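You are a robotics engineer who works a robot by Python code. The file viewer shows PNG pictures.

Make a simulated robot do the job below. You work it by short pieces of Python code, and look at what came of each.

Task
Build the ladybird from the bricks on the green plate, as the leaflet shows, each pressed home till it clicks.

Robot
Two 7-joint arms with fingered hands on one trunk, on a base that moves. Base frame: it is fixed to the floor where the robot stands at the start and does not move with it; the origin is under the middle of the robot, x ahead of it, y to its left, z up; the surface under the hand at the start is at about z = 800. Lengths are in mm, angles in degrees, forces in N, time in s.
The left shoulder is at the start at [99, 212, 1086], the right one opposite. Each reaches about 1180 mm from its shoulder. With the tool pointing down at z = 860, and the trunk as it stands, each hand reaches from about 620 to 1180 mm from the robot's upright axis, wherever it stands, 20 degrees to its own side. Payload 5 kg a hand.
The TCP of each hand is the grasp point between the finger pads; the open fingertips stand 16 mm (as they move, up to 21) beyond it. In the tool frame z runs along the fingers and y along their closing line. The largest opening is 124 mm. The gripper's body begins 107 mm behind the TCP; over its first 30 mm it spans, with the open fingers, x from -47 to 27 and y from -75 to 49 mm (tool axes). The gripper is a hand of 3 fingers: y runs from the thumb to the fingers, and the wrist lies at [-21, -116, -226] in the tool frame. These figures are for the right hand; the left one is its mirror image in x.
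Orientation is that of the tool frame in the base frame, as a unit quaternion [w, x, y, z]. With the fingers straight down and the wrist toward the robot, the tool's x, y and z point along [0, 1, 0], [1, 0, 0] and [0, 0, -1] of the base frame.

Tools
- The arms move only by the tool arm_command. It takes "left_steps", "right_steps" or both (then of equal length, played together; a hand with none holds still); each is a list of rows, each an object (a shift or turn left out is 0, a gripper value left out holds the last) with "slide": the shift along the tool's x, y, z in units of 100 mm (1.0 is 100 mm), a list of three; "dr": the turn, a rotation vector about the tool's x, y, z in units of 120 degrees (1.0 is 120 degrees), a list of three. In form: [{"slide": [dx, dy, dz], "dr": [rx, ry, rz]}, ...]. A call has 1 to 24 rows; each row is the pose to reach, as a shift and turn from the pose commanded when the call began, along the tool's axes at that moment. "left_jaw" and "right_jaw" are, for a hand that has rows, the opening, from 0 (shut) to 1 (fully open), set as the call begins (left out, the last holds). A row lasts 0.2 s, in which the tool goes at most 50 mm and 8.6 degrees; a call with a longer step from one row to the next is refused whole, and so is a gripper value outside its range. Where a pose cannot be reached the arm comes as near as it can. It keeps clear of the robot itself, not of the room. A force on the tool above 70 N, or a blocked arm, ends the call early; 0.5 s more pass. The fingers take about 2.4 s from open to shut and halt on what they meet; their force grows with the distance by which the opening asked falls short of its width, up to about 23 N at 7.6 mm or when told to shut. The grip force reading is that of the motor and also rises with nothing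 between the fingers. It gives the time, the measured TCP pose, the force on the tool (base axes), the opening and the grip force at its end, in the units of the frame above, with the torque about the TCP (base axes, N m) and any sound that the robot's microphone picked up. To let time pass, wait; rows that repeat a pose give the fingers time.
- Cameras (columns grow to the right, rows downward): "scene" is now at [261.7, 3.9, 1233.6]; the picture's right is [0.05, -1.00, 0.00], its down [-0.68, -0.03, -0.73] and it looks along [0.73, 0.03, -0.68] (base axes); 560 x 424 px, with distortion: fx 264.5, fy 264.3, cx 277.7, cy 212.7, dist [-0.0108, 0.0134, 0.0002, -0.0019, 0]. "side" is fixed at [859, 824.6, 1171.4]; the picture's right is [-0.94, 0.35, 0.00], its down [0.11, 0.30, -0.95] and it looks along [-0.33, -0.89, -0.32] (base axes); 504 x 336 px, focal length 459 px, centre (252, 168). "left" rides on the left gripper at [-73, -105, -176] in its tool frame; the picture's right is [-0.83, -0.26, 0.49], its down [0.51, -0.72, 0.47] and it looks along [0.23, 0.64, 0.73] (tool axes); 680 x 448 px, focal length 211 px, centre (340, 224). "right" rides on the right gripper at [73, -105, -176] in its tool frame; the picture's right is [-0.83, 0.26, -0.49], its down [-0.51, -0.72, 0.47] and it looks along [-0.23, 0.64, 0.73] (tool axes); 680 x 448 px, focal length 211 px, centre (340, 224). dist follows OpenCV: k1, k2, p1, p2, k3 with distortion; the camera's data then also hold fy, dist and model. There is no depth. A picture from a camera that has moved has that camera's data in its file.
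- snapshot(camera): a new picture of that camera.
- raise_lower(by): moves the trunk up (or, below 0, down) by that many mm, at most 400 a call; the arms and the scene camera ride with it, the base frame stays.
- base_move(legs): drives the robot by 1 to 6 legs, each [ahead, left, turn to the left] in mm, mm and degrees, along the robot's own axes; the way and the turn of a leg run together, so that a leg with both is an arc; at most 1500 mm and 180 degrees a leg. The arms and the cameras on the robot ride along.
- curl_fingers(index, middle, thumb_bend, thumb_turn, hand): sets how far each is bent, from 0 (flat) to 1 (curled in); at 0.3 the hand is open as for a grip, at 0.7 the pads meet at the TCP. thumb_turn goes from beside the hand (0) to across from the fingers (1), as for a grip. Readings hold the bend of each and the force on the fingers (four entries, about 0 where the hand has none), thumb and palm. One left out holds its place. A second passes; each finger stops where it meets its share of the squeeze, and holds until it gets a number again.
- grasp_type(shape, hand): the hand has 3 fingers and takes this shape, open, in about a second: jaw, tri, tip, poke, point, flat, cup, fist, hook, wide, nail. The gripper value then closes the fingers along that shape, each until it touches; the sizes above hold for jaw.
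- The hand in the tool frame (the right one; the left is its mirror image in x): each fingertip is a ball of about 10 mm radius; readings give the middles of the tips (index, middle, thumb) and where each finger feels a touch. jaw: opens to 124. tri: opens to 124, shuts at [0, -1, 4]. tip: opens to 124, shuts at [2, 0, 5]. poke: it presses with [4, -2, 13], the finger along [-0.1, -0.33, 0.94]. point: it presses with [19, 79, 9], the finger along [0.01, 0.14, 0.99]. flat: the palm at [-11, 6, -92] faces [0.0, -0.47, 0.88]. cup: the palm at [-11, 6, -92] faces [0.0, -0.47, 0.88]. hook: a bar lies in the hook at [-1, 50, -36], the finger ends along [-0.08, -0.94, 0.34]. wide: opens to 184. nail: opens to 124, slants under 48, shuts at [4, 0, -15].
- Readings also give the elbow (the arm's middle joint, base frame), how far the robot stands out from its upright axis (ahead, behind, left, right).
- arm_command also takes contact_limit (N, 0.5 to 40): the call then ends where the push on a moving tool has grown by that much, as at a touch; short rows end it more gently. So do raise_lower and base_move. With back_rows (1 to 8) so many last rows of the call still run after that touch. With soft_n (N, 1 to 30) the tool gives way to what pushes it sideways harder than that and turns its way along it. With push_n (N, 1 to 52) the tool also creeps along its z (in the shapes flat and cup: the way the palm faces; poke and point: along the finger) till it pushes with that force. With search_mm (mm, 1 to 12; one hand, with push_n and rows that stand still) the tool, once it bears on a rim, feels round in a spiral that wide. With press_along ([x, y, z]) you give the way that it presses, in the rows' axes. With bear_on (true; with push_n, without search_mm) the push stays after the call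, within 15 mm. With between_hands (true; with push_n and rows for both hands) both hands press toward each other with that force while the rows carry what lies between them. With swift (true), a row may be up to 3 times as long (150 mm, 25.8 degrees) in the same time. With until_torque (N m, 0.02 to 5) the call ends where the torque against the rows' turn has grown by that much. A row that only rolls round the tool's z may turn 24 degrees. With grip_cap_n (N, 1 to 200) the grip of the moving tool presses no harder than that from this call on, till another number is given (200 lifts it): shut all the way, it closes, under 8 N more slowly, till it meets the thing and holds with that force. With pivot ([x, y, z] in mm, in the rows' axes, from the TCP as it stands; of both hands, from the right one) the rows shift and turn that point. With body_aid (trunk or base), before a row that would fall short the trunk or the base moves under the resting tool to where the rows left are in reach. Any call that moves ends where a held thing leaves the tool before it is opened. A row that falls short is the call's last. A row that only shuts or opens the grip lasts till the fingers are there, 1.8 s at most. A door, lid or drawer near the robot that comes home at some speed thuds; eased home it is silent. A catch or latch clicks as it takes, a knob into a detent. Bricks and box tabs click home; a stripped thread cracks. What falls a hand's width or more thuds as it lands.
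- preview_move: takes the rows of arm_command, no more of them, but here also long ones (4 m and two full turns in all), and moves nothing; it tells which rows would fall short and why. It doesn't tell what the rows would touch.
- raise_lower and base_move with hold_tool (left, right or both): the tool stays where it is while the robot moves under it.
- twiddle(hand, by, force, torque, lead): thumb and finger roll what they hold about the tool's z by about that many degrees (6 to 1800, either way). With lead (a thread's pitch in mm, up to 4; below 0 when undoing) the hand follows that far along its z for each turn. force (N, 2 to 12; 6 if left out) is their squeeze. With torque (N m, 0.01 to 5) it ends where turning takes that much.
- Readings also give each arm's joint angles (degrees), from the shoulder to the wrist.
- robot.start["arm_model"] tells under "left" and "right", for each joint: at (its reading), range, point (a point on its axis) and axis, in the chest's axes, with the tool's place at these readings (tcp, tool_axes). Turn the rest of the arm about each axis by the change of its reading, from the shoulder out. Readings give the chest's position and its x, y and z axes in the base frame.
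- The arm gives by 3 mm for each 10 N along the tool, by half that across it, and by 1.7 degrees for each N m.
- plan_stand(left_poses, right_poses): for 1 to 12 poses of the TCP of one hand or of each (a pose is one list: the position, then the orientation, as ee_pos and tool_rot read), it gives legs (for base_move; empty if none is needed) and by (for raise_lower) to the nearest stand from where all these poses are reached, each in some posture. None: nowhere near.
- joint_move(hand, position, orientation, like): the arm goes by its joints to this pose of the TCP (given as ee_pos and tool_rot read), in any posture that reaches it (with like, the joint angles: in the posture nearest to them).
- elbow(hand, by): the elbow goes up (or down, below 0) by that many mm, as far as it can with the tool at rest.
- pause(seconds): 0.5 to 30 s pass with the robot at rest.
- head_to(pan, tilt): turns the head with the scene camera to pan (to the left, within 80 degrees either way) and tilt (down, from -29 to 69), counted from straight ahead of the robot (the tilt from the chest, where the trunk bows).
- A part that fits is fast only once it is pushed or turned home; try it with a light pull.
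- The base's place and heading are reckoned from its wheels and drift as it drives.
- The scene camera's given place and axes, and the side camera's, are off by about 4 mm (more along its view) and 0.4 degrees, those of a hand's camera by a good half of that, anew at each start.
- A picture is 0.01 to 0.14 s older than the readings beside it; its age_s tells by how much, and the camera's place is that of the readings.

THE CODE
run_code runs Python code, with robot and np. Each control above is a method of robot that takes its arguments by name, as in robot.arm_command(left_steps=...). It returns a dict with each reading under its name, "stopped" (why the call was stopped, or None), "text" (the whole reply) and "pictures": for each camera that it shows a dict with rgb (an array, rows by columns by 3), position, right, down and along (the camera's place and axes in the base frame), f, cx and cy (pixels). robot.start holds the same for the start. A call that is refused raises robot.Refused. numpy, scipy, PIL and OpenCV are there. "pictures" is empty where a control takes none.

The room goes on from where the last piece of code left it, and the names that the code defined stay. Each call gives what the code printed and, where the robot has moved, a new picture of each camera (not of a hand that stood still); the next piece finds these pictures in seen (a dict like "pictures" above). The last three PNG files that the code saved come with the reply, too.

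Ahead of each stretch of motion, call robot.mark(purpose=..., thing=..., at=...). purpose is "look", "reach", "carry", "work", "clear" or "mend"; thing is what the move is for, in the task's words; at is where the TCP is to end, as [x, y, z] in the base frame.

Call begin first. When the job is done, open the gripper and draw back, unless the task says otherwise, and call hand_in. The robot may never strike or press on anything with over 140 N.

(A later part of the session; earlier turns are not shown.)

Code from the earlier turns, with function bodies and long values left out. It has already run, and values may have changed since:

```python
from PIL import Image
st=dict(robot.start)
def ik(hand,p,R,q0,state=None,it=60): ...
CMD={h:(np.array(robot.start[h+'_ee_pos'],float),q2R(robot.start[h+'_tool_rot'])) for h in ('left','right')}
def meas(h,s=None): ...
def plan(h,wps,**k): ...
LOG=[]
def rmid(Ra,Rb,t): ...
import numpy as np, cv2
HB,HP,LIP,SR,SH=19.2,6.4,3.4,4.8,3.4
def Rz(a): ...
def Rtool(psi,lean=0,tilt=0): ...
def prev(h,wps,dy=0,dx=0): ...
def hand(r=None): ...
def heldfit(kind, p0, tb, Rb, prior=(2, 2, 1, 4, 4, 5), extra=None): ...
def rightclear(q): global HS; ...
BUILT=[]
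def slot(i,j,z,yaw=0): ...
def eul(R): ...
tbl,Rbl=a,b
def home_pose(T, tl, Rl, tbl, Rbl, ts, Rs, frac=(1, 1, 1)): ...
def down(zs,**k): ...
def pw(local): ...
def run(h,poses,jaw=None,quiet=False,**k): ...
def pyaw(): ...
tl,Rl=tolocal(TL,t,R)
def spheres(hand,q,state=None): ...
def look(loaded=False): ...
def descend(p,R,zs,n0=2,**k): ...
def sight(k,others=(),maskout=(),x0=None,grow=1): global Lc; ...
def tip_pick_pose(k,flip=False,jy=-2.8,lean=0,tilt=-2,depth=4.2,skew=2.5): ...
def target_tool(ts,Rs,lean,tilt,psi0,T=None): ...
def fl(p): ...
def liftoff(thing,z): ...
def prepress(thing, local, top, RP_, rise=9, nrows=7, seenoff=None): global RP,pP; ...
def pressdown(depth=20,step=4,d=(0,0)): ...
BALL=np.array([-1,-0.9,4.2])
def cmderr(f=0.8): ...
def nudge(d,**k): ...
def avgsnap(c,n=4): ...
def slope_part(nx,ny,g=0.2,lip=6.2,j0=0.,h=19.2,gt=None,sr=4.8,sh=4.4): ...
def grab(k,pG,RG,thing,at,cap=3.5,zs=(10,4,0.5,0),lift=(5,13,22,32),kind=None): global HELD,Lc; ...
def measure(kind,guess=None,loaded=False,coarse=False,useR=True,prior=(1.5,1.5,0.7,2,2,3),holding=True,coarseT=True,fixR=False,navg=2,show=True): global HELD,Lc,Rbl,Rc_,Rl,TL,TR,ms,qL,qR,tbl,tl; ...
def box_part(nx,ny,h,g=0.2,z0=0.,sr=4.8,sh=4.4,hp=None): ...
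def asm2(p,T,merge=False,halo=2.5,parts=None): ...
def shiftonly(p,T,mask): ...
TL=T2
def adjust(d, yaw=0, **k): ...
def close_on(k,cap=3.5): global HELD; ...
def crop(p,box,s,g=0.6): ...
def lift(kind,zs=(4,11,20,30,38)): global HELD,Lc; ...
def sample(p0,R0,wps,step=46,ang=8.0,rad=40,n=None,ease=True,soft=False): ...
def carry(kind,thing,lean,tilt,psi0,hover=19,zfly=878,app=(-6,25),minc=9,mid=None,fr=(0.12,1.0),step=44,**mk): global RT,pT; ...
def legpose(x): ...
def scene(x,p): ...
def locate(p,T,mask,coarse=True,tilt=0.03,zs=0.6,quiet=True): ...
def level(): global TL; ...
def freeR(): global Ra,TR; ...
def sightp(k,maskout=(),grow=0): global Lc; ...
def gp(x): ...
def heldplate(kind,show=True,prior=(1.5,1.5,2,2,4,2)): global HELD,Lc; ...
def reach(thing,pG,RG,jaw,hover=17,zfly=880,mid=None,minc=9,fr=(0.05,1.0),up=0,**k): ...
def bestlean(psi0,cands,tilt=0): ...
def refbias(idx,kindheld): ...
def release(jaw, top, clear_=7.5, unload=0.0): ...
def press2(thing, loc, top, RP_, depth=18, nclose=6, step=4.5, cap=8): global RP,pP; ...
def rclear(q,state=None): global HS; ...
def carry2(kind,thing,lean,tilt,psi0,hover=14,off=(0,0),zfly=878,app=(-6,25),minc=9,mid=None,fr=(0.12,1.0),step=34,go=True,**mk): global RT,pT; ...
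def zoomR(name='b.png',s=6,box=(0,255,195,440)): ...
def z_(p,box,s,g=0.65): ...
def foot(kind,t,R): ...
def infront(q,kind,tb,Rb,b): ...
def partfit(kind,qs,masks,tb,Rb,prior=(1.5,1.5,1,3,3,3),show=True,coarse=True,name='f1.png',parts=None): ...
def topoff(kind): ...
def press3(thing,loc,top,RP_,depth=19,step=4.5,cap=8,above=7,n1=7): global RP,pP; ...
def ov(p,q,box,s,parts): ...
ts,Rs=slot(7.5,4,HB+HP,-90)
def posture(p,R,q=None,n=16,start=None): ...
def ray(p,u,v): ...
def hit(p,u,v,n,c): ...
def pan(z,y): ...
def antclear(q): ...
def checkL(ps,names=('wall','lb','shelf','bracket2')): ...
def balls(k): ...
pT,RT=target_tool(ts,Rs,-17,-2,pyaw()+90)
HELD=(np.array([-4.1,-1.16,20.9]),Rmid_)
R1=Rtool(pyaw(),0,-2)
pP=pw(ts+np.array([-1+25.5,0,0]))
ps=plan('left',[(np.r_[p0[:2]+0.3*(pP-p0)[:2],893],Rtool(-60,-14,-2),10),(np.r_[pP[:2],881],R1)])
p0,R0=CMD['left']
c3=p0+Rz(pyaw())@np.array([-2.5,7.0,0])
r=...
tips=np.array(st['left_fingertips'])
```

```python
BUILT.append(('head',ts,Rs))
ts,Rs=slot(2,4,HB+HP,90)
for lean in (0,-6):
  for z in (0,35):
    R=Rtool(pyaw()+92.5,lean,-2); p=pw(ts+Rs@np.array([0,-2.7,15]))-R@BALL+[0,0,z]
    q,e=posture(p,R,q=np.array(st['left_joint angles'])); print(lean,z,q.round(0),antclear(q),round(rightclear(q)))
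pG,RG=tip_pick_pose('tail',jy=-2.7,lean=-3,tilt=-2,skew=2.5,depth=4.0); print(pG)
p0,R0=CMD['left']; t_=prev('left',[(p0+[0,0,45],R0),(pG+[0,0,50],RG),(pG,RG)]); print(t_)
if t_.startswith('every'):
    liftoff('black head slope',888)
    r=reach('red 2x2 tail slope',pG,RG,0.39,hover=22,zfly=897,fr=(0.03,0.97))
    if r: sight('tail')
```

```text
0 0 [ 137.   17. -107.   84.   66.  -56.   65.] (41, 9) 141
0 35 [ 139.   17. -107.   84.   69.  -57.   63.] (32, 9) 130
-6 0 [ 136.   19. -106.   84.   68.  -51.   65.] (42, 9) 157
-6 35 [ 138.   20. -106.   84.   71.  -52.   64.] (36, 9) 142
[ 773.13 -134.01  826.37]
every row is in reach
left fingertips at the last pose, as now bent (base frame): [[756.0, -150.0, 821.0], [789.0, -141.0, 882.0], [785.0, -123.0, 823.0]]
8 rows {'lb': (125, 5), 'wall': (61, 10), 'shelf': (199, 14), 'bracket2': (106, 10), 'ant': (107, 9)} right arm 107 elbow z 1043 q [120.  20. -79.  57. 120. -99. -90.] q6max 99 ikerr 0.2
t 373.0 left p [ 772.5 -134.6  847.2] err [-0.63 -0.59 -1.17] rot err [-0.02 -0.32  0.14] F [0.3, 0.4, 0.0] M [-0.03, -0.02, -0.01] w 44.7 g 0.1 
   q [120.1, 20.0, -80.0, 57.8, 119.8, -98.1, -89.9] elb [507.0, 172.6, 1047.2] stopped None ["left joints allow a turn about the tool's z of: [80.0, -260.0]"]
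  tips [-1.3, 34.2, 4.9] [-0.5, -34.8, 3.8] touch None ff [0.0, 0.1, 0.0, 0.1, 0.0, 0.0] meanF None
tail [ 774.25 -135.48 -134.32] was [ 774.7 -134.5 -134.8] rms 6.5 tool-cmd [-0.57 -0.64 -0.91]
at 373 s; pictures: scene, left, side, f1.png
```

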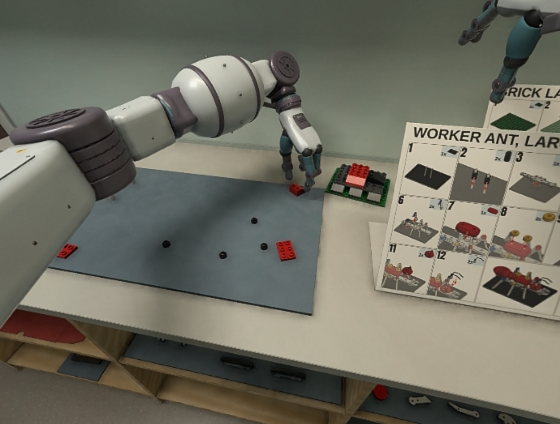

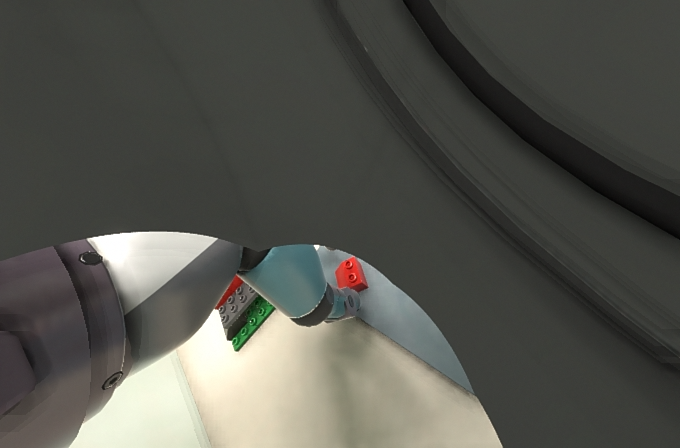

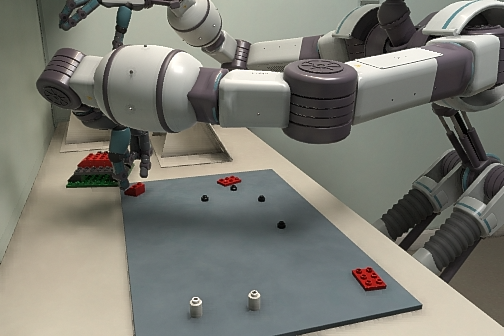

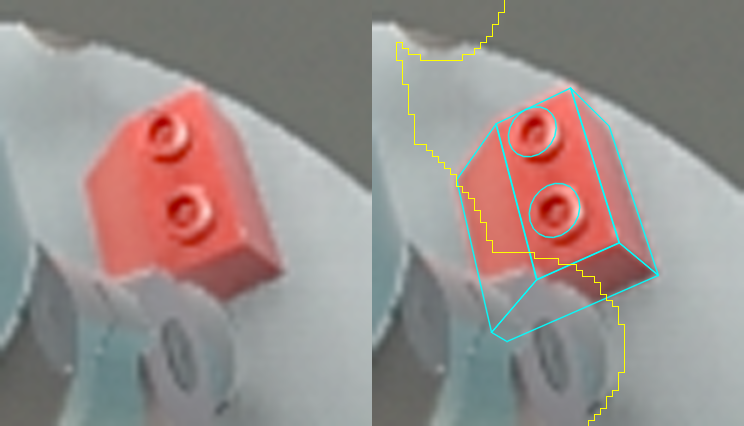

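```python
def camgap(q,state=None):
    C,r_,_,_=spheres('left',q,state); return round(float((np.linalg.norm(C[[13,14,15]]-C[9],axis=1)-r_[[13,14,15]]).min()),1)
qn=np.array(st['left_joint angles']); print('now',camgap(qn))
for r_ in LOG:
    if 'left_joint angles' in r_ and camgap(np.array(r_['left_joint angles']))<45: print(r_['t'],np.round(r_['left_joint angles'][4:]),camgap(np.array(r_['left_joint angles'])),np.round(r_['left_contact_force'],1),(r_['stopped'] or '')[:30])
pG,RG=tip_pick_pose('tail',jy=-2.7,lean=-3,tilt=-2,skew=2.5,depth=4.0)
for dz,dyaw in ((0,0),(9,0),(18,3),(36,0),(36,10)):
    q,e=ik('left',pG+[0,0,dz],Rz(dyaw)@RG,qn); print(dz,dyaw,q.round(0),camgap(q))
```

```text
[-0.8 -0.3  0.5] 
43.3 [117. -63. -71.] 17.0 [-0.7  0.1 -1. ] 
45.1 [118. -63. -72.] 16.5 [0.2 0.1 2. ] 
46.6 [118. -63. -72.] 16.4 [-0.7  0.4 11.9] 
47.3 [118. -63. -72.] 16.2 [0.4 0.7 1.5] 
49.0 [118. -63. -72.] 16.2 [ 0.6 -0.3 -0.1] 
50.3 [118. -67. -74.] 10.4 [-0.5 -0.1  0. ] 
53.2 [118. -67. -75.] 10.5 [ 0.4  0.  -0.1] 
55.7 [118. -66. -75.] 10.8 [-2.1 -0.1  8.4] 
57.8 [117. -66. -75.] 11.4 [-0.9 -0.4 17.2] 
59.8 [117. -66. -75.] 11.7 [ 1.1 -1.5 31.8] 
60.3 [117. -66. -75.] 11.7 [ 0.6 -1.3 32. ] 
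61.8 [117. -68. -77.] 7.6 [ 0.8  0.7 -0.5] 
64.2 [115. -67. -78.] 9.2 [ 6.  -2.6 23.8] 
65.7 [116. -70. -75.] 5.5 [-0.4 -0.3  0.1] 
66.6 [116. -70. -76.] 5.5 [ 0.9  0.4 -0.3] 
70.0 [119. -77. -78.] -6.5 [ 0.1  0.3 -0.3] 
71.9 [118. -76. -75.] -3.2 [-1.8  0.6  4.7] 
74.0 [118. -76. -76.] -3.3 [0.2 0.4 4.3] 
75.7 [118. -75. -75.] -3.1 [-2.2  0.   0.6] 
78.8 [113. -57. -48.] 37.2 [0.7 0.8 0.7] 
79.3 [113. -57. -48.] 37.1 [0.  0.8 0.5] 
82.2 [117. -61. -49.] 30.8 [ 0.4 -0.2  0.2] 
84.3 [117. -58. -51.] 33.4 [ 1.6 -1.2  0.7] 
84.8 [117. -58. -51.] 33.4 [ 0.3 -0.3  1.4] 
85.4 [118. -58. -52.] 32.2 [-0.1 -0.2 -0.4] 
88.1 [118. -58. -52.] 32.1 [ 0.2 -0.4  0.3] 
89.4 [119. -60. -51.] 31.2 [ 0.3 -1.   0.3] 
91.0 [120. -66. -62.] 16.6 [-0.7  0.  -0.3] 
92.3 [120. -66. -61.] 16.5 [0.2 0.2 5.7] 
92.8 [120. -66. -61.] 16.5 [-1.4  0.4  4. ] 
94.1 [121. -67. -60.] 15.7 [-0.6  0.4  0.2] 
95.6 [120. -66. -61.] 16.6 [-0.2  0.4  1.2] stopped in row 4 (left hand): 
96.5 [120. -66. -61.] 16.6 [-0.4 -0.1  0.5] 
98.6 [125. -93. -93.] -25.6 [-0.4  0.6 -0.7] 
99.5 [125. -92. -93.] -24.6 [ 0.1 -0.5 -0.1] 
100.7 [125. -92. -93.] -24.7 [1.5 0.7 6. ] 
101.9 [125. -93. -92.] -26.0 [-0.1  0.4 -0.1] stopped in row 4 (left hand): 
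103.0 [127. -94. -91.] -28.6 [-0.6 -0.5  0.7] 
103.9 [127. -94. -91.] -28.6 [0.4 0.1 0.4] 
105.6 [124. -95. -93.] -28.0 [-1.5  0.1  0. ] 
106.9 [124. -94. -93.] -26.5 [0.6 0.2 0.4] 
108.2 [124. -94. -93.] -26.5 [ 0.5 -1.3  4.7] 
109.4 [126. -95. -92.] -29.6 [-0.4  0.2 -0.9] 
112.0 [120. -71. -64.] 7.7 [-0.6 -0.6  0.7] 
112.9 [120. -71. -64.] 8.5 [-0.1 -0.4 -0.6] 
114.5 [120. -71. -64.] 8.3 [0.1 0.7 0. ] 
115.5 [121. -71. -63.] 8.3 [-0.3 -0.7  0.4] 
116.4 [121. -75. -67.] 1.0 [ 0.4  0.2 -0.1] 
118.3 [120. -74. -67.] 1.4 [-0.5 -0.5  3.3] 
119.8 [121. -74. -68.] 1.7 [ 4.1 -3.5 25.9] 
121.3 [120. -75. -67.] 0.1 [-0.3 -0.7 -0.8] 
130.5 [121. -70. -67.] 7.8 [ 0.2  0.1 -0.1] 
131.6 [121. -70. -67.] 7.5 [-0.1 -0.5  0.8] 
132.1 [121. -70. -68.] 7.6 [0.3 0.3 0.7] 
133.0 [121. -70. -67.] 7.5 [0.2 0.8 0.7] 
133.9 [121. -70. -67.] 7.5 [ 0.5 -0.3  0.9] 
134.9 [121. -71. -66.] 6.4 [0.2 0.  0.2] 
136.8 [121. -73. -71.] 1.9 [-0.5 -0.1  0.4] 
138.5 [120. -73. -71.] 2.3 [ 4.3 -2.6 25.3] 
139.5 [122. -73. -70.] 1.6 [0.3 0.5 0. ] 
142.5 [126. -80. -79.] -11.6 [0.2 0.1 0.1] 
143.5 [125. -79. -80.] -9.1 [ 0.  -0.7  0.4] 
145.0 [125. -79. -80.] -9.1 [0.1 0.3 0.2] 
146.4 [127. -81. -78.] -12.1 [-0.4  0.6 -0.3] 
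149.6 [117. -63. -52.] 27.0 [ 0.1  0.1 -0.8] 
150.5 [117. -60. -51.] 31.4 [ 0.5 -0.9  0.1] 
150.8 [117. -60. -50.] 31.6 [ 1.  -0.4  0.5] 
152.5 [117. -60. -51.] 31.6 [ 0.4 -0.5 -0.1] 
153.6 [118. -60. -50.] 31.2 [ 0.1 -0.2 -0.2] 
155.4 [118. -65. -53.] 23.0 [ 0.4 -0.5 -0.4] 
157.1 [118. -65. -54.] 23.1 [ 1.6 -2.6 30.9] 
158.4 [118. -65. -54.] 22.7 [ 0.8 -0.3  3.6] 
163.3 [118. -65. -53.] 22.8 [-1.3 -0.2 -0.2] 
169.1 [117. -64. -53.] 24.4 [-3.9  5.2 25.3] 
170.0 [118. -66. -52.] 22.8 [ 0.   0.  -0.1] 
181.6 [120. -63. -55.] 23.9 [-0.2  0.4 -0.4] 
182.6 [119. -63. -55.] 24.0 [ 0.2  0.1 -0.2] 
183.3 [119. -62. -53.] 26.6 [-0.1  0.5 -0.3] 
184.2 [119. -62. -54.] 26.8 [0.3 0.4 0.5] 
185.3 [119. -63. -53.] 25.8 [-0.1 -0.6 -0.1] 
187.1 [119. -66. -56.] 20.7 [ 0.4  1.  -0.1] 
188.2 [120. -65. -56.] 21.0 [0.  0.1 4.3] 
189.2 [120. -65. -56.] 21.6 [ 0.   1.1 28.2] 
190.2 [120. -66. -55.] 20.8 [-0.3 -0.1  0.4] 
194.1 [ 119. -115. -132.] 13.1 [-0.6 -0.2  0.1] 
195.1 [ 117. -114. -133.] 14.8 [-0.7  0.5  0.3] 
196.6 [ 117. -114. -133.] 14.6 [-0.7  0.5  1.1] 
198.2 [ 124. -112. -121.] -1.7 [-0.3  0.   0. ] stopped in row 6 (left hand): 
200.1 [ 121. -111. -128.] 7.1 [ 1.   0.3 -0.5] 
201.1 [ 120. -110. -128.] 8.2 [-0.6 -0.3  1.1] 
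202.4 [ 120. -110. -128.] 8.2 [0.  0.7 0.4] 
203.9 [ 122. -113. -126.] 5.2 [-0.1  0.7 -0.7] 
205.2 [ 128. -106. -112.] -14.3 [ 1.   0.2 -0.2] stopped in row 5 (left hand): 
207.0 [ 118.  -96. -103.] -18.5 [0.1 0.4 0.8] 
208.0 [ 117.  -95. -105.] -15.9 [0.1 0.4 1.3] 
209.3 [ 117.  -95. -105.] -15.8 [-0.2  0.1 -0.6] 
210.7 [ 128.  -98. -104.] -19.1 [ 0.2  0.9 -0.7] 
215.5 [128. -61. -60.] 23.6 [-0.4  0.8 -0.5] 
216.5 [130. -61. -62.] 22.7 [-0.4 -0.4  0. ] 
218.0 [130. -61. -62.] 22.8 [1.2 0.2 0.4] 
219.1 [130. -62. -61.] 22.1 [ 0.4 -0.4  0.2] 
221.0 [128. -65. -62.] 18.0 [-0.4  0.3  0.8] 
224.4 [127. -64. -62.] 18.7 [-1.9  3.8 27.8] 
225.4 [128. -65. -61.] 17.3 [ 0.   0.3 -1.4] 
236.5 [126. -69. -60.] 13.0 [-0.5  0.3  0.2] 
237.5 [127. -71. -59.] 11.0 [ 0.9  0.2 -0.5] 
238.3 [127. -71. -59.] 10.8 [0.8 0.2 0. ] 
239.2 [128. -71. -60.] 11.4 [-0.1 -0.6  3.2] 
240.3 [128. -71. -60.] 11.2 [ 0.  -0.8 14. ] 
241.2 [127. -70. -60.] 11.4 [ 2.4 -0.3 36.3] 
241.9 [128. -71. -60.] 11.2 [-1.9  0.4  4.2] 
243.4 [128. -71. -60.] 11.3 [-0.7  0.4  0. ] 
256.3 [125. -74. -61.] 5.5 [ 0.  -0.5 -0.9] 
257.3 [127. -75. -63.] 3.5 [-0.4  0.5 -0.5] 
258.1 [127. -75. -63.] 3.5 [-0.5 -0.2 -0.6] 
259.1 [125. -73. -62.] 6.0 [-1.2 -0.9 -1. ] 
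260.7 [123. -70. -63.] 9.4 [-0.5 -0.8  0.7] 
262.6 [124. -69. -64.] 10.6 [ 0.1  2.7 18.7] 
263.9 [124. -69. -64.] 10.8 [1.5 0.9 4.3] 
265.4 [124. -69. -64.] 11.2 [ 2.9  2.1 28.9] 
266.6 [125. -70. -63.] 10.4 [ 0.  -0.3 -0.1] stopped in row 2 (left hand): 
269.2 [113. -56. -42.] 42.7 [-0.5  0.7 -0.5] 
270.1 [112. -55. -42.] 43.4 [ 0.8 -0.1 -0.2] 
271.6 [112. -55. -42.] 43.4 [-1.5  1.1  0. ] 
273.1 [114. -58. -40.] 41.4 [-0.1 -0.3 -0.5] 
276.8 [123. -68. -60.] 14.4 [-0.2  1.1  0.2] 
277.7 [124. -70. -62.] 10.8 [-1.7  0.   0.7] 
278.4 [124. -70. -62.] 10.9 [ 0.8 -1.   0.2] 
278.9 [124. -70. -62.] 11.0 [0.5 0.5 4.1] 
280.4 [124. -70. -62.] 11.0 [-0.8  0.1  0.1] 
281.5 [125. -71. -61.] 10.2 [-0.5 -0.3  1.3] 
284.3 [123. -69. -62.] 11.3 [-1.5  6.9 32.8] 
285.5 [124. -71. -62.] 9.4 [-0.1 -0.4  0.3] 
287.1 [124. -71. -62.] 9.4 [0.5 0.7 0.1] 
298.0 [123. -71. -64.] 8.2 [-0.2  0.1 -0.6] 
299.0 [124. -71. -65.] 7.9 [ 0.3 -0.1  0.4] 
299.9 [123. -70. -65.] 8.9 [0.2 0.2 2. ] 
300.4 [123. -70. -65.] 8.9 [-0.1  1.   0.9] 
301.7 [123. -70. -65.] 8.9 [0.1 1.1 0.8] 
302.7 [123. -71. -64.] 7.6 [-0.6  1.   0.1] 
305.6 [124. -74. -67.] 2.5 [ 2.8 -6.3 34.1] 
306.7 [124. -73. -68.] 3.0 [-0.6  3.5 29.4] 
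307.8 [125. -74. -67.] 2.0 [ 0.1 -0.3 -0.4] stopped in row 2 (left hand): 
324.7 [123. -77. -72.] -4.0 [ 0.7 -0.7 -0.5] 
325.4 [123. -78. -73.] -6.1 [ 0.5  0.9 -0.3] 
326.5 [123. -77. -73.] -5.2 [0.2 0.5 2.2] 
327.9 [122. -77. -73.] -5.0 [-0.2 -0.1 -0.2] 
328.9 [122. -79. -72.] -7.5 [1. 0. 0.] 
330.7 [122. -80. -74.] -9.9 [-0.2  0.  -0.1] 
332.4 [123. -80. -74.] -9.1 [ 1.   5.4 34.5] 
333.9 [120. -80. -72.] -9.7 [-1.   6.2 33.3] 
336.5 [124. -79. -74.] -7.9 [ 2.9 -2.2 27.3] 
337.2 [124. -79. -74.] -8.3 [ 1.3 -3.2 41.7] 
339.7 [124. -80. -76.] -10.6 [ 1.7 -2.6 33.9] 
341.1 [123. -81. -75.] -11.3 [0.1 0.8 0. ] 
342.4 [123. -80. -74.] -9.0 [ 0.5  0.6 -0.3] 
344.3 [123. -79. -74.] -7.8 [ 2.2  3.4 39.6] 
345.2 [123. -80. -73.] -8.7 [0.5 0.7 0.5] 
349.1 [131. -89. -67.] -19.3 [ 0.4 -0.2 -0.4] 
350.1 [131. -88. -69.] -19.8 [ 0.2  0.6 -0.6] 
351.6 [131. -88. -69.] -19.8 [-0.2  0.9  0.7] 
353.1 [131. -91. -66.] -21.1 [0.2 0.3 0. ] 
366.1 [116. -76. -64.] 0.3 [-0.5 -0.7  0.1] 
367.6 [115. -76. -64.] 0.7 [-1.4 -1.2  9.4] 
369.9 [116. -76. -66.] -0.4 [-0.2 -2.  19.7] 
370.9 [116. -78. -66.] -2.7 [ 0.  -0.4 -1.5] 
373.0 [120. -98. -90.] -35.1 [0.3 0.4 0. ] 
0 0 [119.  20. -80.  57. 119. -97. -91.] -33.4
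9 0 [119.  20. -80.  57. 120. -98. -90.] -34.3
18 3 [120.  21. -80.  59. 120. -96. -87.] -34.3
36 0 [121.  20. -80.  58. 120. -99. -89.] -36.9
36 10 [120.  23. -79.  62. 120. -92. -80.] -29.9
at 373 s; pictures: none, as the robot has not moved
```

```python
e=cmderr(0.85); r=descend(pG-e,RG,(13,5,0)); d=meas('left')[0]-pG; print('vs true target',d); balls('tail')
if abs(d[2])<1.3 and np.linalg.norm(d[:2])<1.8 and st['left_contact_force'][2]<2: r,mid=close_on('tail',3.5); balls('tail')
```

```text
t 374.0 left p [ 772.1 -136.6  826.1] err [-1.11 -2.17 -1.04] rot err [-0.16  0.22  0.15] F [-0.7, 0.4, -0.6] M [0.02, -0.03, -0.03] w 44.7 g 0.1 
   q [118.6, 19.6, -79.8, 56.9, 119.0, -97.5, -90.4] elb [507.6, 172.1, 1035.1] stopped None ["left joints allow a turn about the tool's z of: [80.0, -260.0]"]
  tips [-1.3, 34.2, 4.9] [-0.5, -34.8, 3.8] touch None ff [0.0, 0.0, 0.0, 0.0, 0.0, 0.0] meanF None
  above target [-1.11 -2.17 -1.04]
vs true target [-0.62 -1.63 -0.27]
  balls in part [array([36.1, -0.9, 15.9]), array([-32.9,  -3.2,  14.2])]
t 375.3 left p [ 772.  -136.7  826.5] err [-1.21 -2.27 -0.64] rot err [-0.16  0.22  0.15] F [0.5, -0.4, 1.5] M [0.0, 0.0, 0.03] w 22.5 g 3.1 
   q [118.6, 19.6, -79.8, 57.0, 119.0, -97.5, -90.4] elb [507.1, 170.6, 1030.8] stopped None ["left joints allow a turn about the tool's z of: [80.0, -260.0]"]
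  tips [-2.3, 20.0, 5.8] [0.2, -25.3, 3.2] touch [[-1.7, 13.2, 5.4], None, [-0.2, -17.9, 3.9]] ff [4.7, 0.0, 0.0, 0.0, 4.4, 0.1] meanF [-0.29, -0.15, 0.2]
held at [ 2.01 -2.53 19.47] tips mid [-1.05 -2.65  4.5 ] apart 45.4
  balls in part [array([22.1, -2.6, 14.8]), array([-23.3,  -2. ,  15.4])]
at 375 s; pictures: scene, left, side
```

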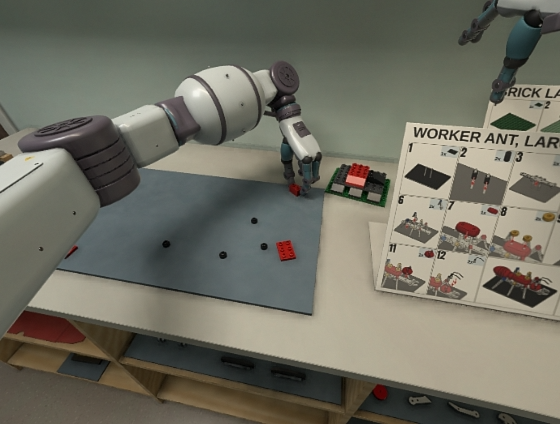

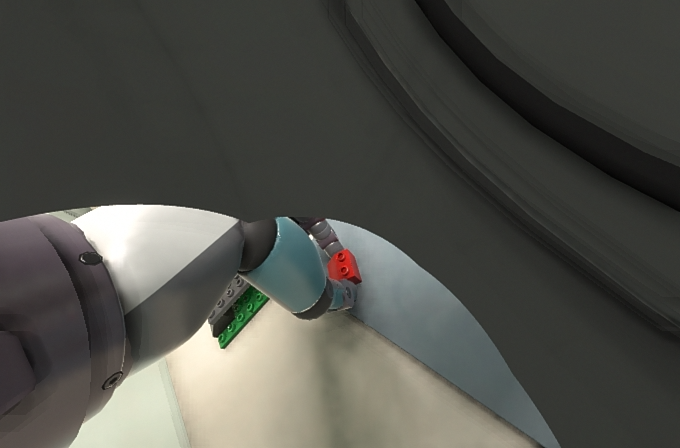

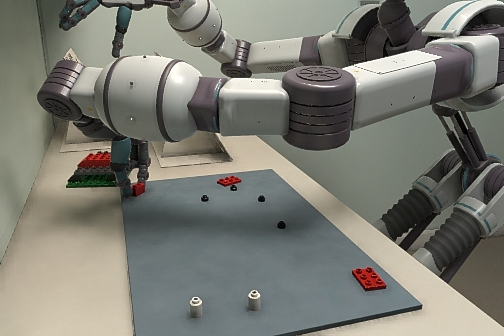

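```python
robot.mark(purpose='carry',thing='red 2x2 tail slope',at=fl(pw(ts)+[0,0,25]))
p0,R0=CMD['left']; H0=HELD
r=run('left',[(p0+[0,0,z],Rz(a)@R0) for z,a in ((3,0),(9,1),(17,3),(26,7),(34,11),(39,14))]); hand(r)
if not r['stopped']:
    Lc=look(); t,R=Lc['tool']; tb,Rb,im=heldfit('tail',Lc,t+R@H0[0],R@H0[1],prior=(1.5,1.5,0.4,1.5,1.5,3)); Image.fromarray(im).save('a.png'); print(tb,eul(Rb)); HELD=(R.T@(tb-t),R.T@Rb); print('HELD',HELD[0],'expected',H0[0])
def carry2(kind,thing,lean,tilt,psi0,hover=14,off=(0,0),zfly=878,app=(-6,25),minc=9,mid=None,fr=(0.12,1.0),step=34,ang=7,go=True,**mk):
    global pT,RT
    pT,RT=target_tool(ts,Rs,lean,tilt,psi0); print('target',pT,eul(Rz(-pyaw())@RT@HELD[1]@Rs.T))
    pH=pT+Rz(pyaw())@np.array([off[0],off[1],hover])
    p0,R0=CMD['left']; d=pT-p0; L=np.linalg.norm(d[:2]); f=min(0.3,60/L); zf=max(zfly,pT[2]+hover+22)
    ps=plan('left',[(np.r_[p0[:2]+f*d[:2],zf],rmid(R0,RT,fr[0]),40)]+[(np.r_[m[0],m[1],zf],rmid(R0,RT,m[2]),70) for m in (mid or [])]+[(np.r_[pH[:2]+app,zf-3],rmid(R0,RT,fr[1]),22),(pH,RT)],soft=True,step=step,ang=ang)
    c=checkL(ps)
    if c<minc or len(ps)>24 or not go: print('NOT RUN'); return None
    robot.mark(purpose='carry',thing=thing,at=fl(pT+[0,0,5]))
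    r=run('left',ps); hand(r)
    if not r['stopped']: measure(kind,**mk); topoff(kind)
    return r
for l in (-5,-3,-1): carry2('tail','',l,-2,pyaw()+90,hover=15,off=(-6,0),app=(-4,14),zfly=885,fr=(0.3,0.95),ang=6.2,go=False)
```

```text
t 377.0 left p [ 772.3 -134.9  864.7] err [-0.91 -0.47 -1.44] rot err [ 0.11  0.14 -0.04] F [1.0, 0.5, 0.8] M [-0.02, 0.01, 0.01] w 24.4 g 3.9 
   q [120.7, 24.2, -79.2, 63.8, 120.4, -89.7, -76.1] elb [495.9, 206.9, 1049.5] stopped None ["left joints allow a turn about the tool's z of: [90.0, -250.0]"]
  tips [-1.9, 20.3, 5.0] [-0.4, -27.0, 3.3] touch [[-1.2, 14.4, 4.4], None, [0.2, -18.7, 4.1]] ff [4.8, 0.0, 0.0, 0.0, 4.7, 0.1] meanF None
held fit [-0.21 -0.52  0.91  1.57 -0.15 -0.39] +- [0.15 0.08 0.21 0.23 0.27 0.24] rms 5.7
[ 774.55 -133.82  846.55] [   1.07   -1.48 -120.87]
HELD [ 1.85 -2.66 18.55] expected [ 2.01 -2.53 19.47]
target [ 844.29 -269.79  851.15] [-0.06 -0.39  0.  ]
20 rows {'lb': (216, 9), 'wall': (82, 5), 'shelf': (158, 12), 'bracket2': (88, 10), 'ant': (39, 9)} right arm 155 elbow z 1049 q [ 134.   20. -101.   84.   66.  -56.   63.] q6max 89 ikerr 0.1
NOT RUN
target [ 844.14 -270.43  851.13] [-0.16  1.61 -0.  ]
20 rows {'lb': (209, 9), 'wall': (83, 5), 'shelf': (156, 12), 'bracket2': (87, 10), 'ant': (35, 9)} right arm 149 elbow z 1050 q [ 134.   20. -101.   84.   65.  -58.   63.] q6max 89 ikerr 0.1
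NOT RUN
target [ 843.99 -271.06  851.08] [-0.27  3.6  -0.01]
20 rows {'lb': (202, 9), 'wall': (83, 5), 'shelf': (155, 12), 'bracket2': (88, 10), 'ant': (32, 9)} right arm 143 elbow z 1050 q [ 134.   19. -101.   84.   65.  -59.   62.] q6max 89 ikerr 0.1
NOT RUN
at 377 s; pictures: scene, left, side, a.png
```

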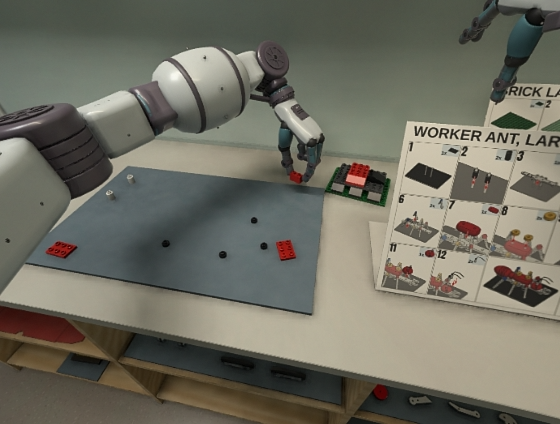

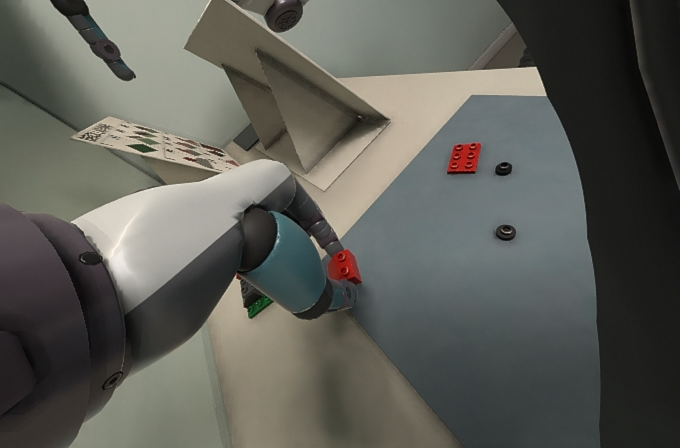

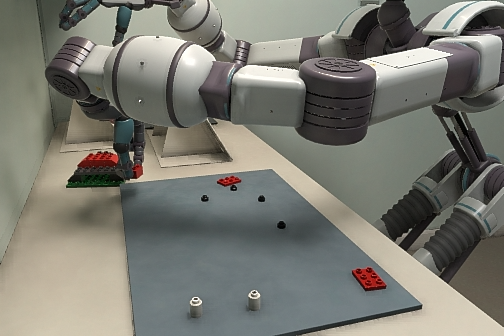

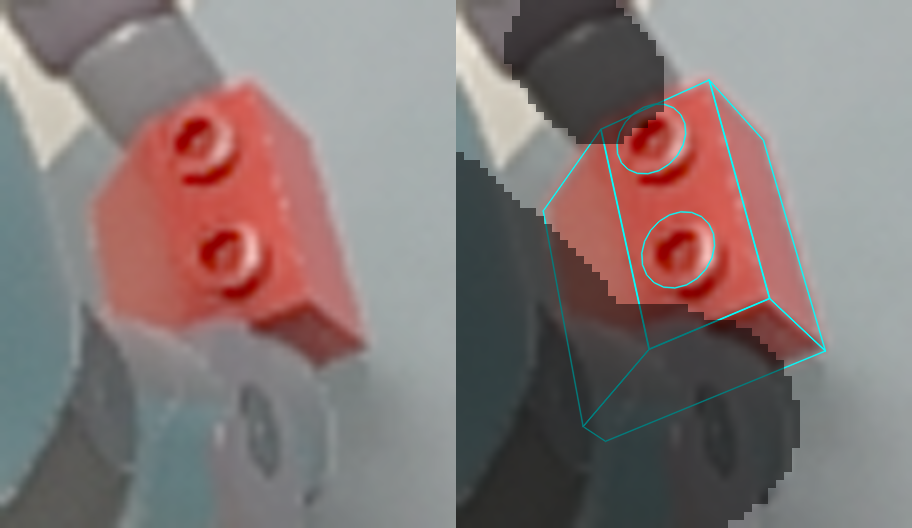

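```python
r=carry2('tail','red 2x2 tail slope',-4,-2,pyaw()+90,hover=15,off=(-6,0),app=(-4,14),zfly=885,fr=(0.3,0.95),ang=6.2,navg=3,coarse=True)
```

```text
target [ 844.22 -270.11  851.14] [-0.11  0.61 -0.  ]
20 rows {'lb': (213, 9), 'wall': (82, 5), 'shelf': (157, 12), 'bracket2': (87, 10), 'ant': (37, 9)} right arm 152 elbow z 1049 q [ 134.   20. -101.   84.   66.  -57.   63.] q6max 89 ikerr 0.1
t 381.5 left p [ 845.7 -265.5  867.3] err [-0.19 -1.15  1.16] rot err [ 0.12 -0.27 -0.03] F [0.2, 0.6, 1.6] M [-0.01, 0.03, 0.0] w 24.4 g 3.9 
   q [133.3, 20.2, -100.1, 84.3, 65.2, -57.7, 62.8] elb [507.0, 174.7, 1134.6] stopped None ["left joints allow a turn about the tool's z of: [120.0, -120.0]"]
  tips [-2.2, 20.4, 5.9] [-0.6, -27.5, 3.8] touch [[-1.9, 14.0, 5.4], None, [-0.7, -18.0, 3.4]] ff [4.4, 0.0, 0.0, 0.0, 4.7, 0.0] meanF None
   plate [ 830.58 -309.81  799.37] yaw -106.45 tilt [-0.04  0.17] rms 5.5
   right: plate slid [-8.37  1.55  0.07] rms 5.4
part offset [ 3.2   0.23 16.81] rot [-0.37 -9.35  0.83] +- [0.14 0.19 0.28 0.4  0.37 0.38] rms 6.5 | tcp [ 0.77  2.2  35.36]
  top offset [ 0.08  0.33 16.55]
at 381 s; pictures: scene, left, side, f1.png
```

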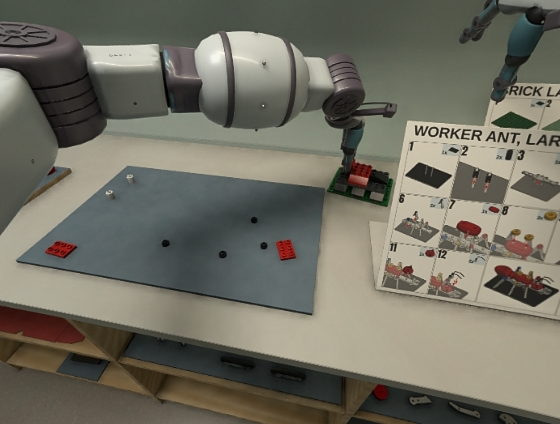

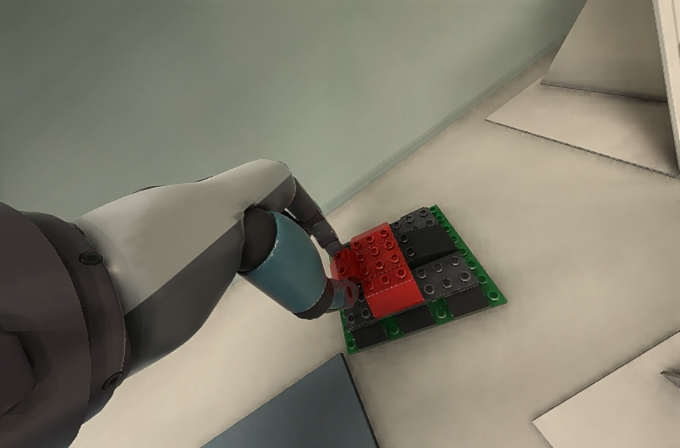

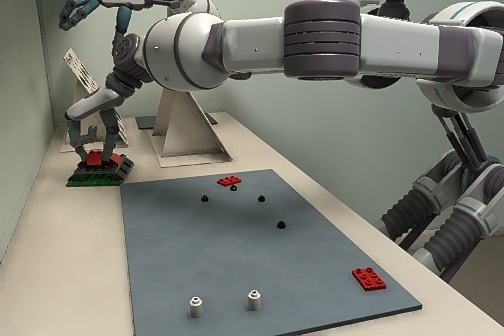

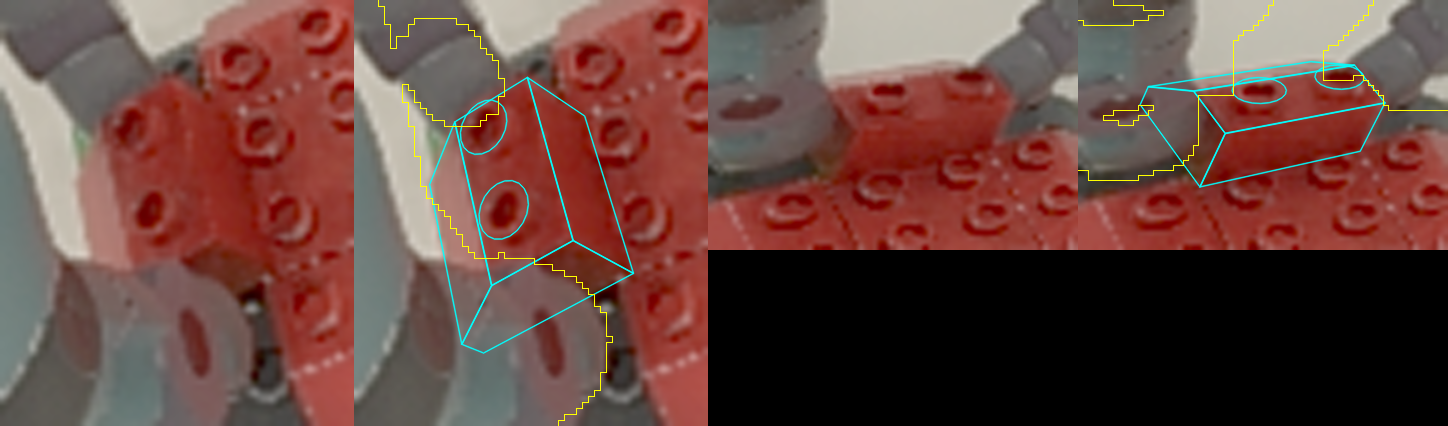

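```python
measure('tail',navg=3,coarse=True,prior=(1.5,1.5,1,2,5,2))
robot.mark(purpose='mend',thing='red 2x2 tail slope',at=fl(pw(ts)+[0,0,33]))
pHm,RHm=home_pose(TL,tl,Rl,tbl,Rbl,ts+[-3.5,0,0],Rs,frac=(0,0.85,0.5))
p0,R0=CMD['left']; ps=[(np.r_[p0[:2]+(pHm-p0)[:2]*f,pHm[2]+z],rmid(R0,RHm,g)) for f,z,g in ((0.6,18,0.3),(1,17,0.8),(1,14,1))]
print([np.round(p-p0,1) for p,_ in ps])
if checkL(ps)>=12: r=run('left',ps); hand(r); measure('tail',navg=3,prior=(1.5,1.5,1,2,4,2)); topoff('tail')
```

```text
plate [ 830.58 -309.8   799.4 ] yaw -106.46 tilt [-0.03  0.17] rms 5.7
   right: plate slid [-0.19 -0.03  0.01] rms 5.6
part offset [ 2.77  1.2  15.68] rot [ 0.36 -9.43  0.81] +- [0.15 0.2  0.3  0.42 0.38 0.36] rms 6.5 | tcp [ 0.77  2.19 35.33]
[array([-0.1,  2.2,  2.4]), array([-0.2,  3.7,  1.4]), array([-0.2,  3.7, -1.6])]
3 rows {'lb': (193, 9), 'wall': (83, 5), 'shelf': (151, 12), 'bracket2': (228, 15), 'ant': (36, 9)} right arm 137 elbow z 1140 q [ 135.   18. -103.   84.   63.  -62.   62.] q6max 62 ikerr 0.2
t 382.5 left p [ 845.8 -261.1  863.7] err [ 0.06 -0.45 -0.85] rot err [-0.15 -0.18  0.03] F [-0.1, 0.1, 0.0] M [-0.02, 0.01, 0.04] w 23.7 g 3.9 
   q [135.6, 17.6, -103.2, 84.2, 63.0, -61.7, 62.5] elb [508.9, 155.4, 1148.7] stopped None ["left joints allow a turn about the tool's z of: [120.0, -120.0]"]
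  tips [-1.6, 21.8, 6.4] [-0.1, -26.1, 3.7] touch [[-1.0, 13.8, 5.0], None, [-0.4, -16.2, 3.9]] ff [4.3, 0.0, 0.1, 0.0, 4.3, 0.1] meanF None
   plate [ 830.68 -309.43  800.07] yaw -106.52 tilt [0.02 0.25] rms 5.4
   right: plate slid [0.59 0.23 0.  ] rms 5.4
part offset [-4.61  0.36 12.01] rot [ 0.46  1.8  -0.3 ] +- [0.2  0.21 0.32 0.32 0.27 0.33] rms 7.1 | tcp [-2.59  1.06 31.76]
  top offset [-4.01  0.2  12.  ]
at 383 s; pictures: scene, left, side, f1.png
```

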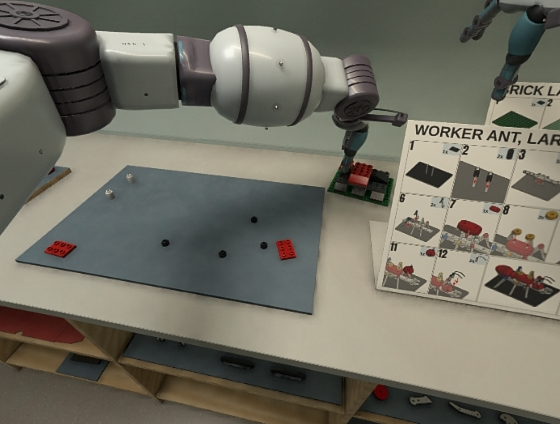

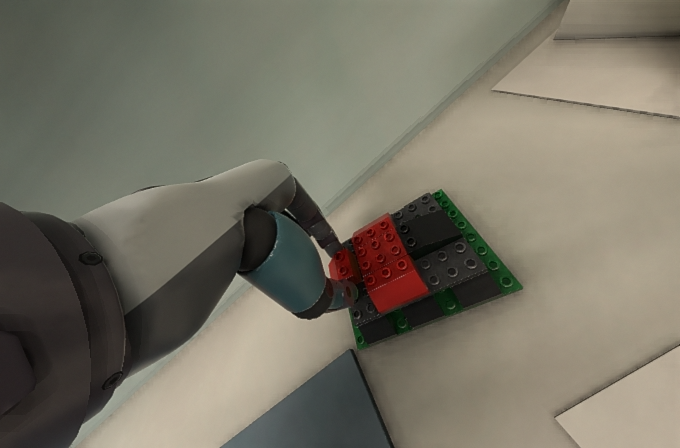

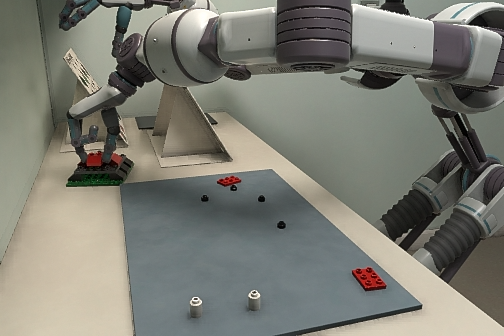

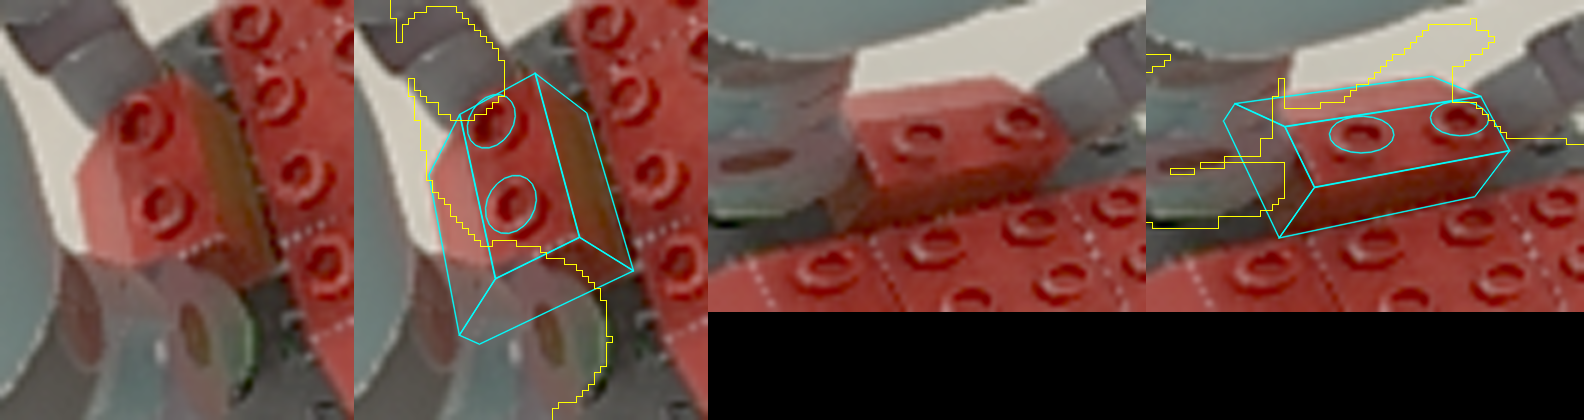

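```python
robot.mark(purpose='carry',thing='red 2x2 tail slope',at=fl(pw(ts)+[0,0,23]))
pHm,RHm=home_pose(TL,tl,Rl,tbl,Rbl,ts+[-1.2,0.2,0],Rs,frac=(0,0.3,0.3))
r=down((9.5,7.5)); measure('tail',navg=4,prior=(1.5,1.5,0.7,1.5,2,1.5)); topoff('tail'); refbias(8,'tail')
```

```text
t 383.3 left p [ 846.3 -264.3  859.8] err [ 1.62 -0.61 -0.25] rot err [-0.02 -0.21  0.09] F [0.2, 0.2, 0.4] M [-0.02, 0.0, -0.01] w 23.7 g 3.9 
   q [135.2, 17.6, -103.0, 84.3, 62.5, -61.4, 63.0] elb [509.8, 153.3, 1147.9] stopped None ["left joints allow a turn about the tool's z of: [120.0, -120.0]"]
  tips [-1.6, 21.8, 6.4] [-0.1, -26.1, 3.7] touch [[-1.4, 14.2, 4.8], None, [0.8, -16.8, 4.4]] ff [4.2, 0.0, 0.0, 0.1, 4.3, 0.0] meanF None
  above home [ 1.62 -0.61  7.25]
   plate [ 831.11 -309.91  799.99] yaw -106.40 tilt [0.04 0.19] rms 5.6
   right: plate slid [ 0.03 -0.05  0.01] rms 5.3
part offset [-1.86  0.33  8.12] rot [ 0.15  1.59 -0.46] +- [0.17 0.18 0.27 0.32 0.29 0.31] rms 7.2 | tcp [ 0.22  1.06 27.9 ]
  top offset [-1.33  0.27  8.11]
reference brick offset [ 0.35 -0.32  0.67] rot [-0.02 -0.2  -0.08] rms 7.3
at 383 s; pictures: scene, left, side, f1.png, b.png
```

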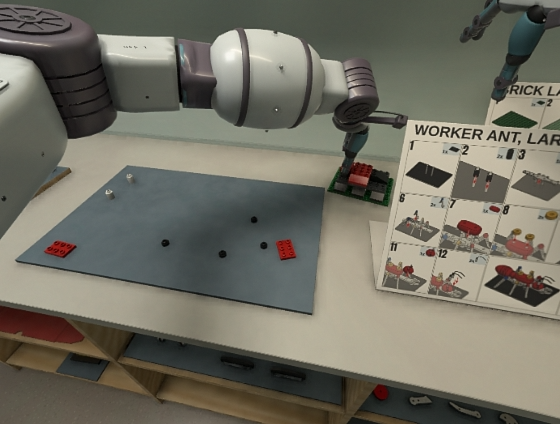

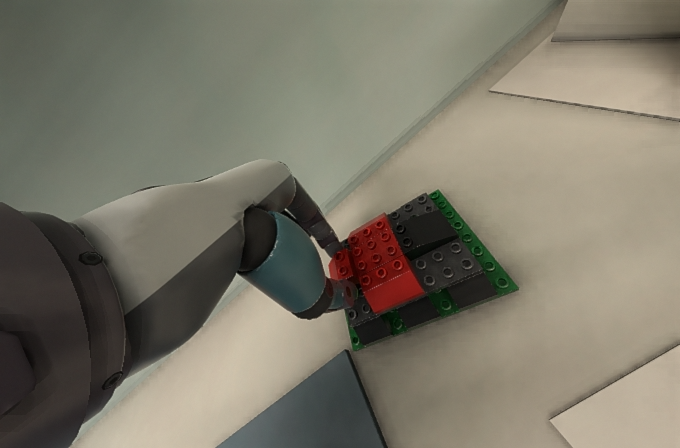

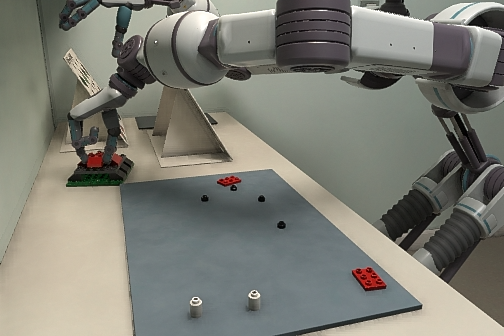

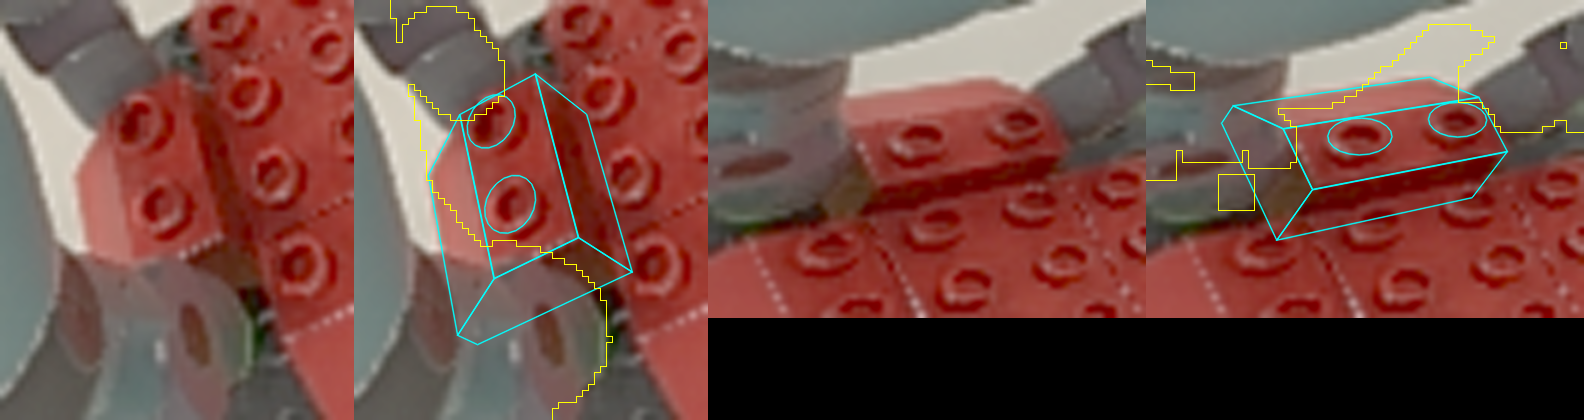

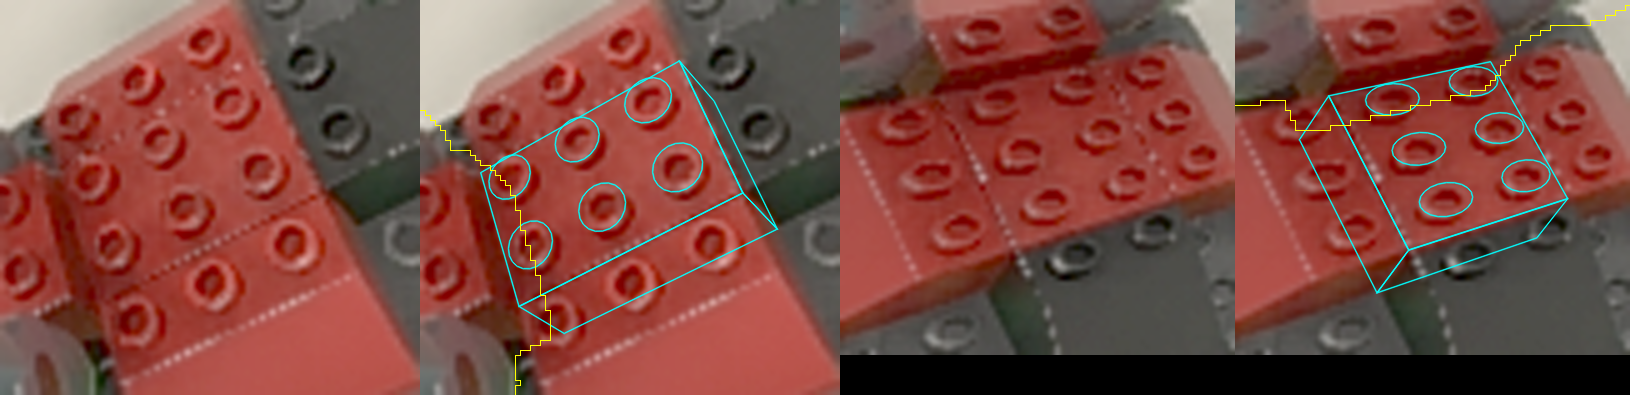

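```python
p0,R0=CMD['left']; Rw=Rz(pyaw())
r=run('left',[(p0+Rw@np.array(d),R0) for d in ((1.3,-0.55,-1.2),(1.5,-0.6,-2.6),(1.5,-0.6,-4.2))]); hand(r); measure('tail',navg=4,prior=(1.5,1.5,0.7,1.5,2,1.5)); topoff('tail'); refbias(8,'tail')
```

```text
t 384.2 left p [ 844.3 -265.5  856.4] err [ 0.62 -0.54  0.55] rot err [-0.02 -0.21  0.09] F [-0.5, 1.0, 0.1] M [-0.05, 0.02, 0.01] w 23.8 g 4.0 
   q [134.9, 17.6, -103.1, 84.5, 62.0, -61.4, 63.5] elb [509.0, 154.6, 1143.3] stopped None ["left joints allow a turn about the tool's z of: [120.0, -120.0]"]
  tips [-1.6, 21.8, 6.4] [-0.1, -26.1, 3.7] touch [[-0.6, 13.9, 5.2], None, [0.2, -17.3, 3.7]] ff [4.2, 0.1, 0.0, 0.0, 4.4, 0.0] meanF None
   plate [ 831.05 -310.51  800.83] yaw -106.44 tilt [0.08 0.17] rms 5.5
   right: plate slid [ 0.75 -0.08 -0.03] rms 5.5
part offset [-0.49 -1.33  3.53] rot [ 0.21  0.69 -0.24] +- [0.16 0.19 0.28 0.35 0.34 0.31] rms 7.4 | tcp [ 1.3  -0.29 22.83]
  top offset [-0.26 -1.4   3.53]
reference brick offset [0.16 0.12 0.49] rot [0.68 0.21 0.1 ] rms 7.2
at 384 s; pictures: scene, left, side, f1.png, b.png
```

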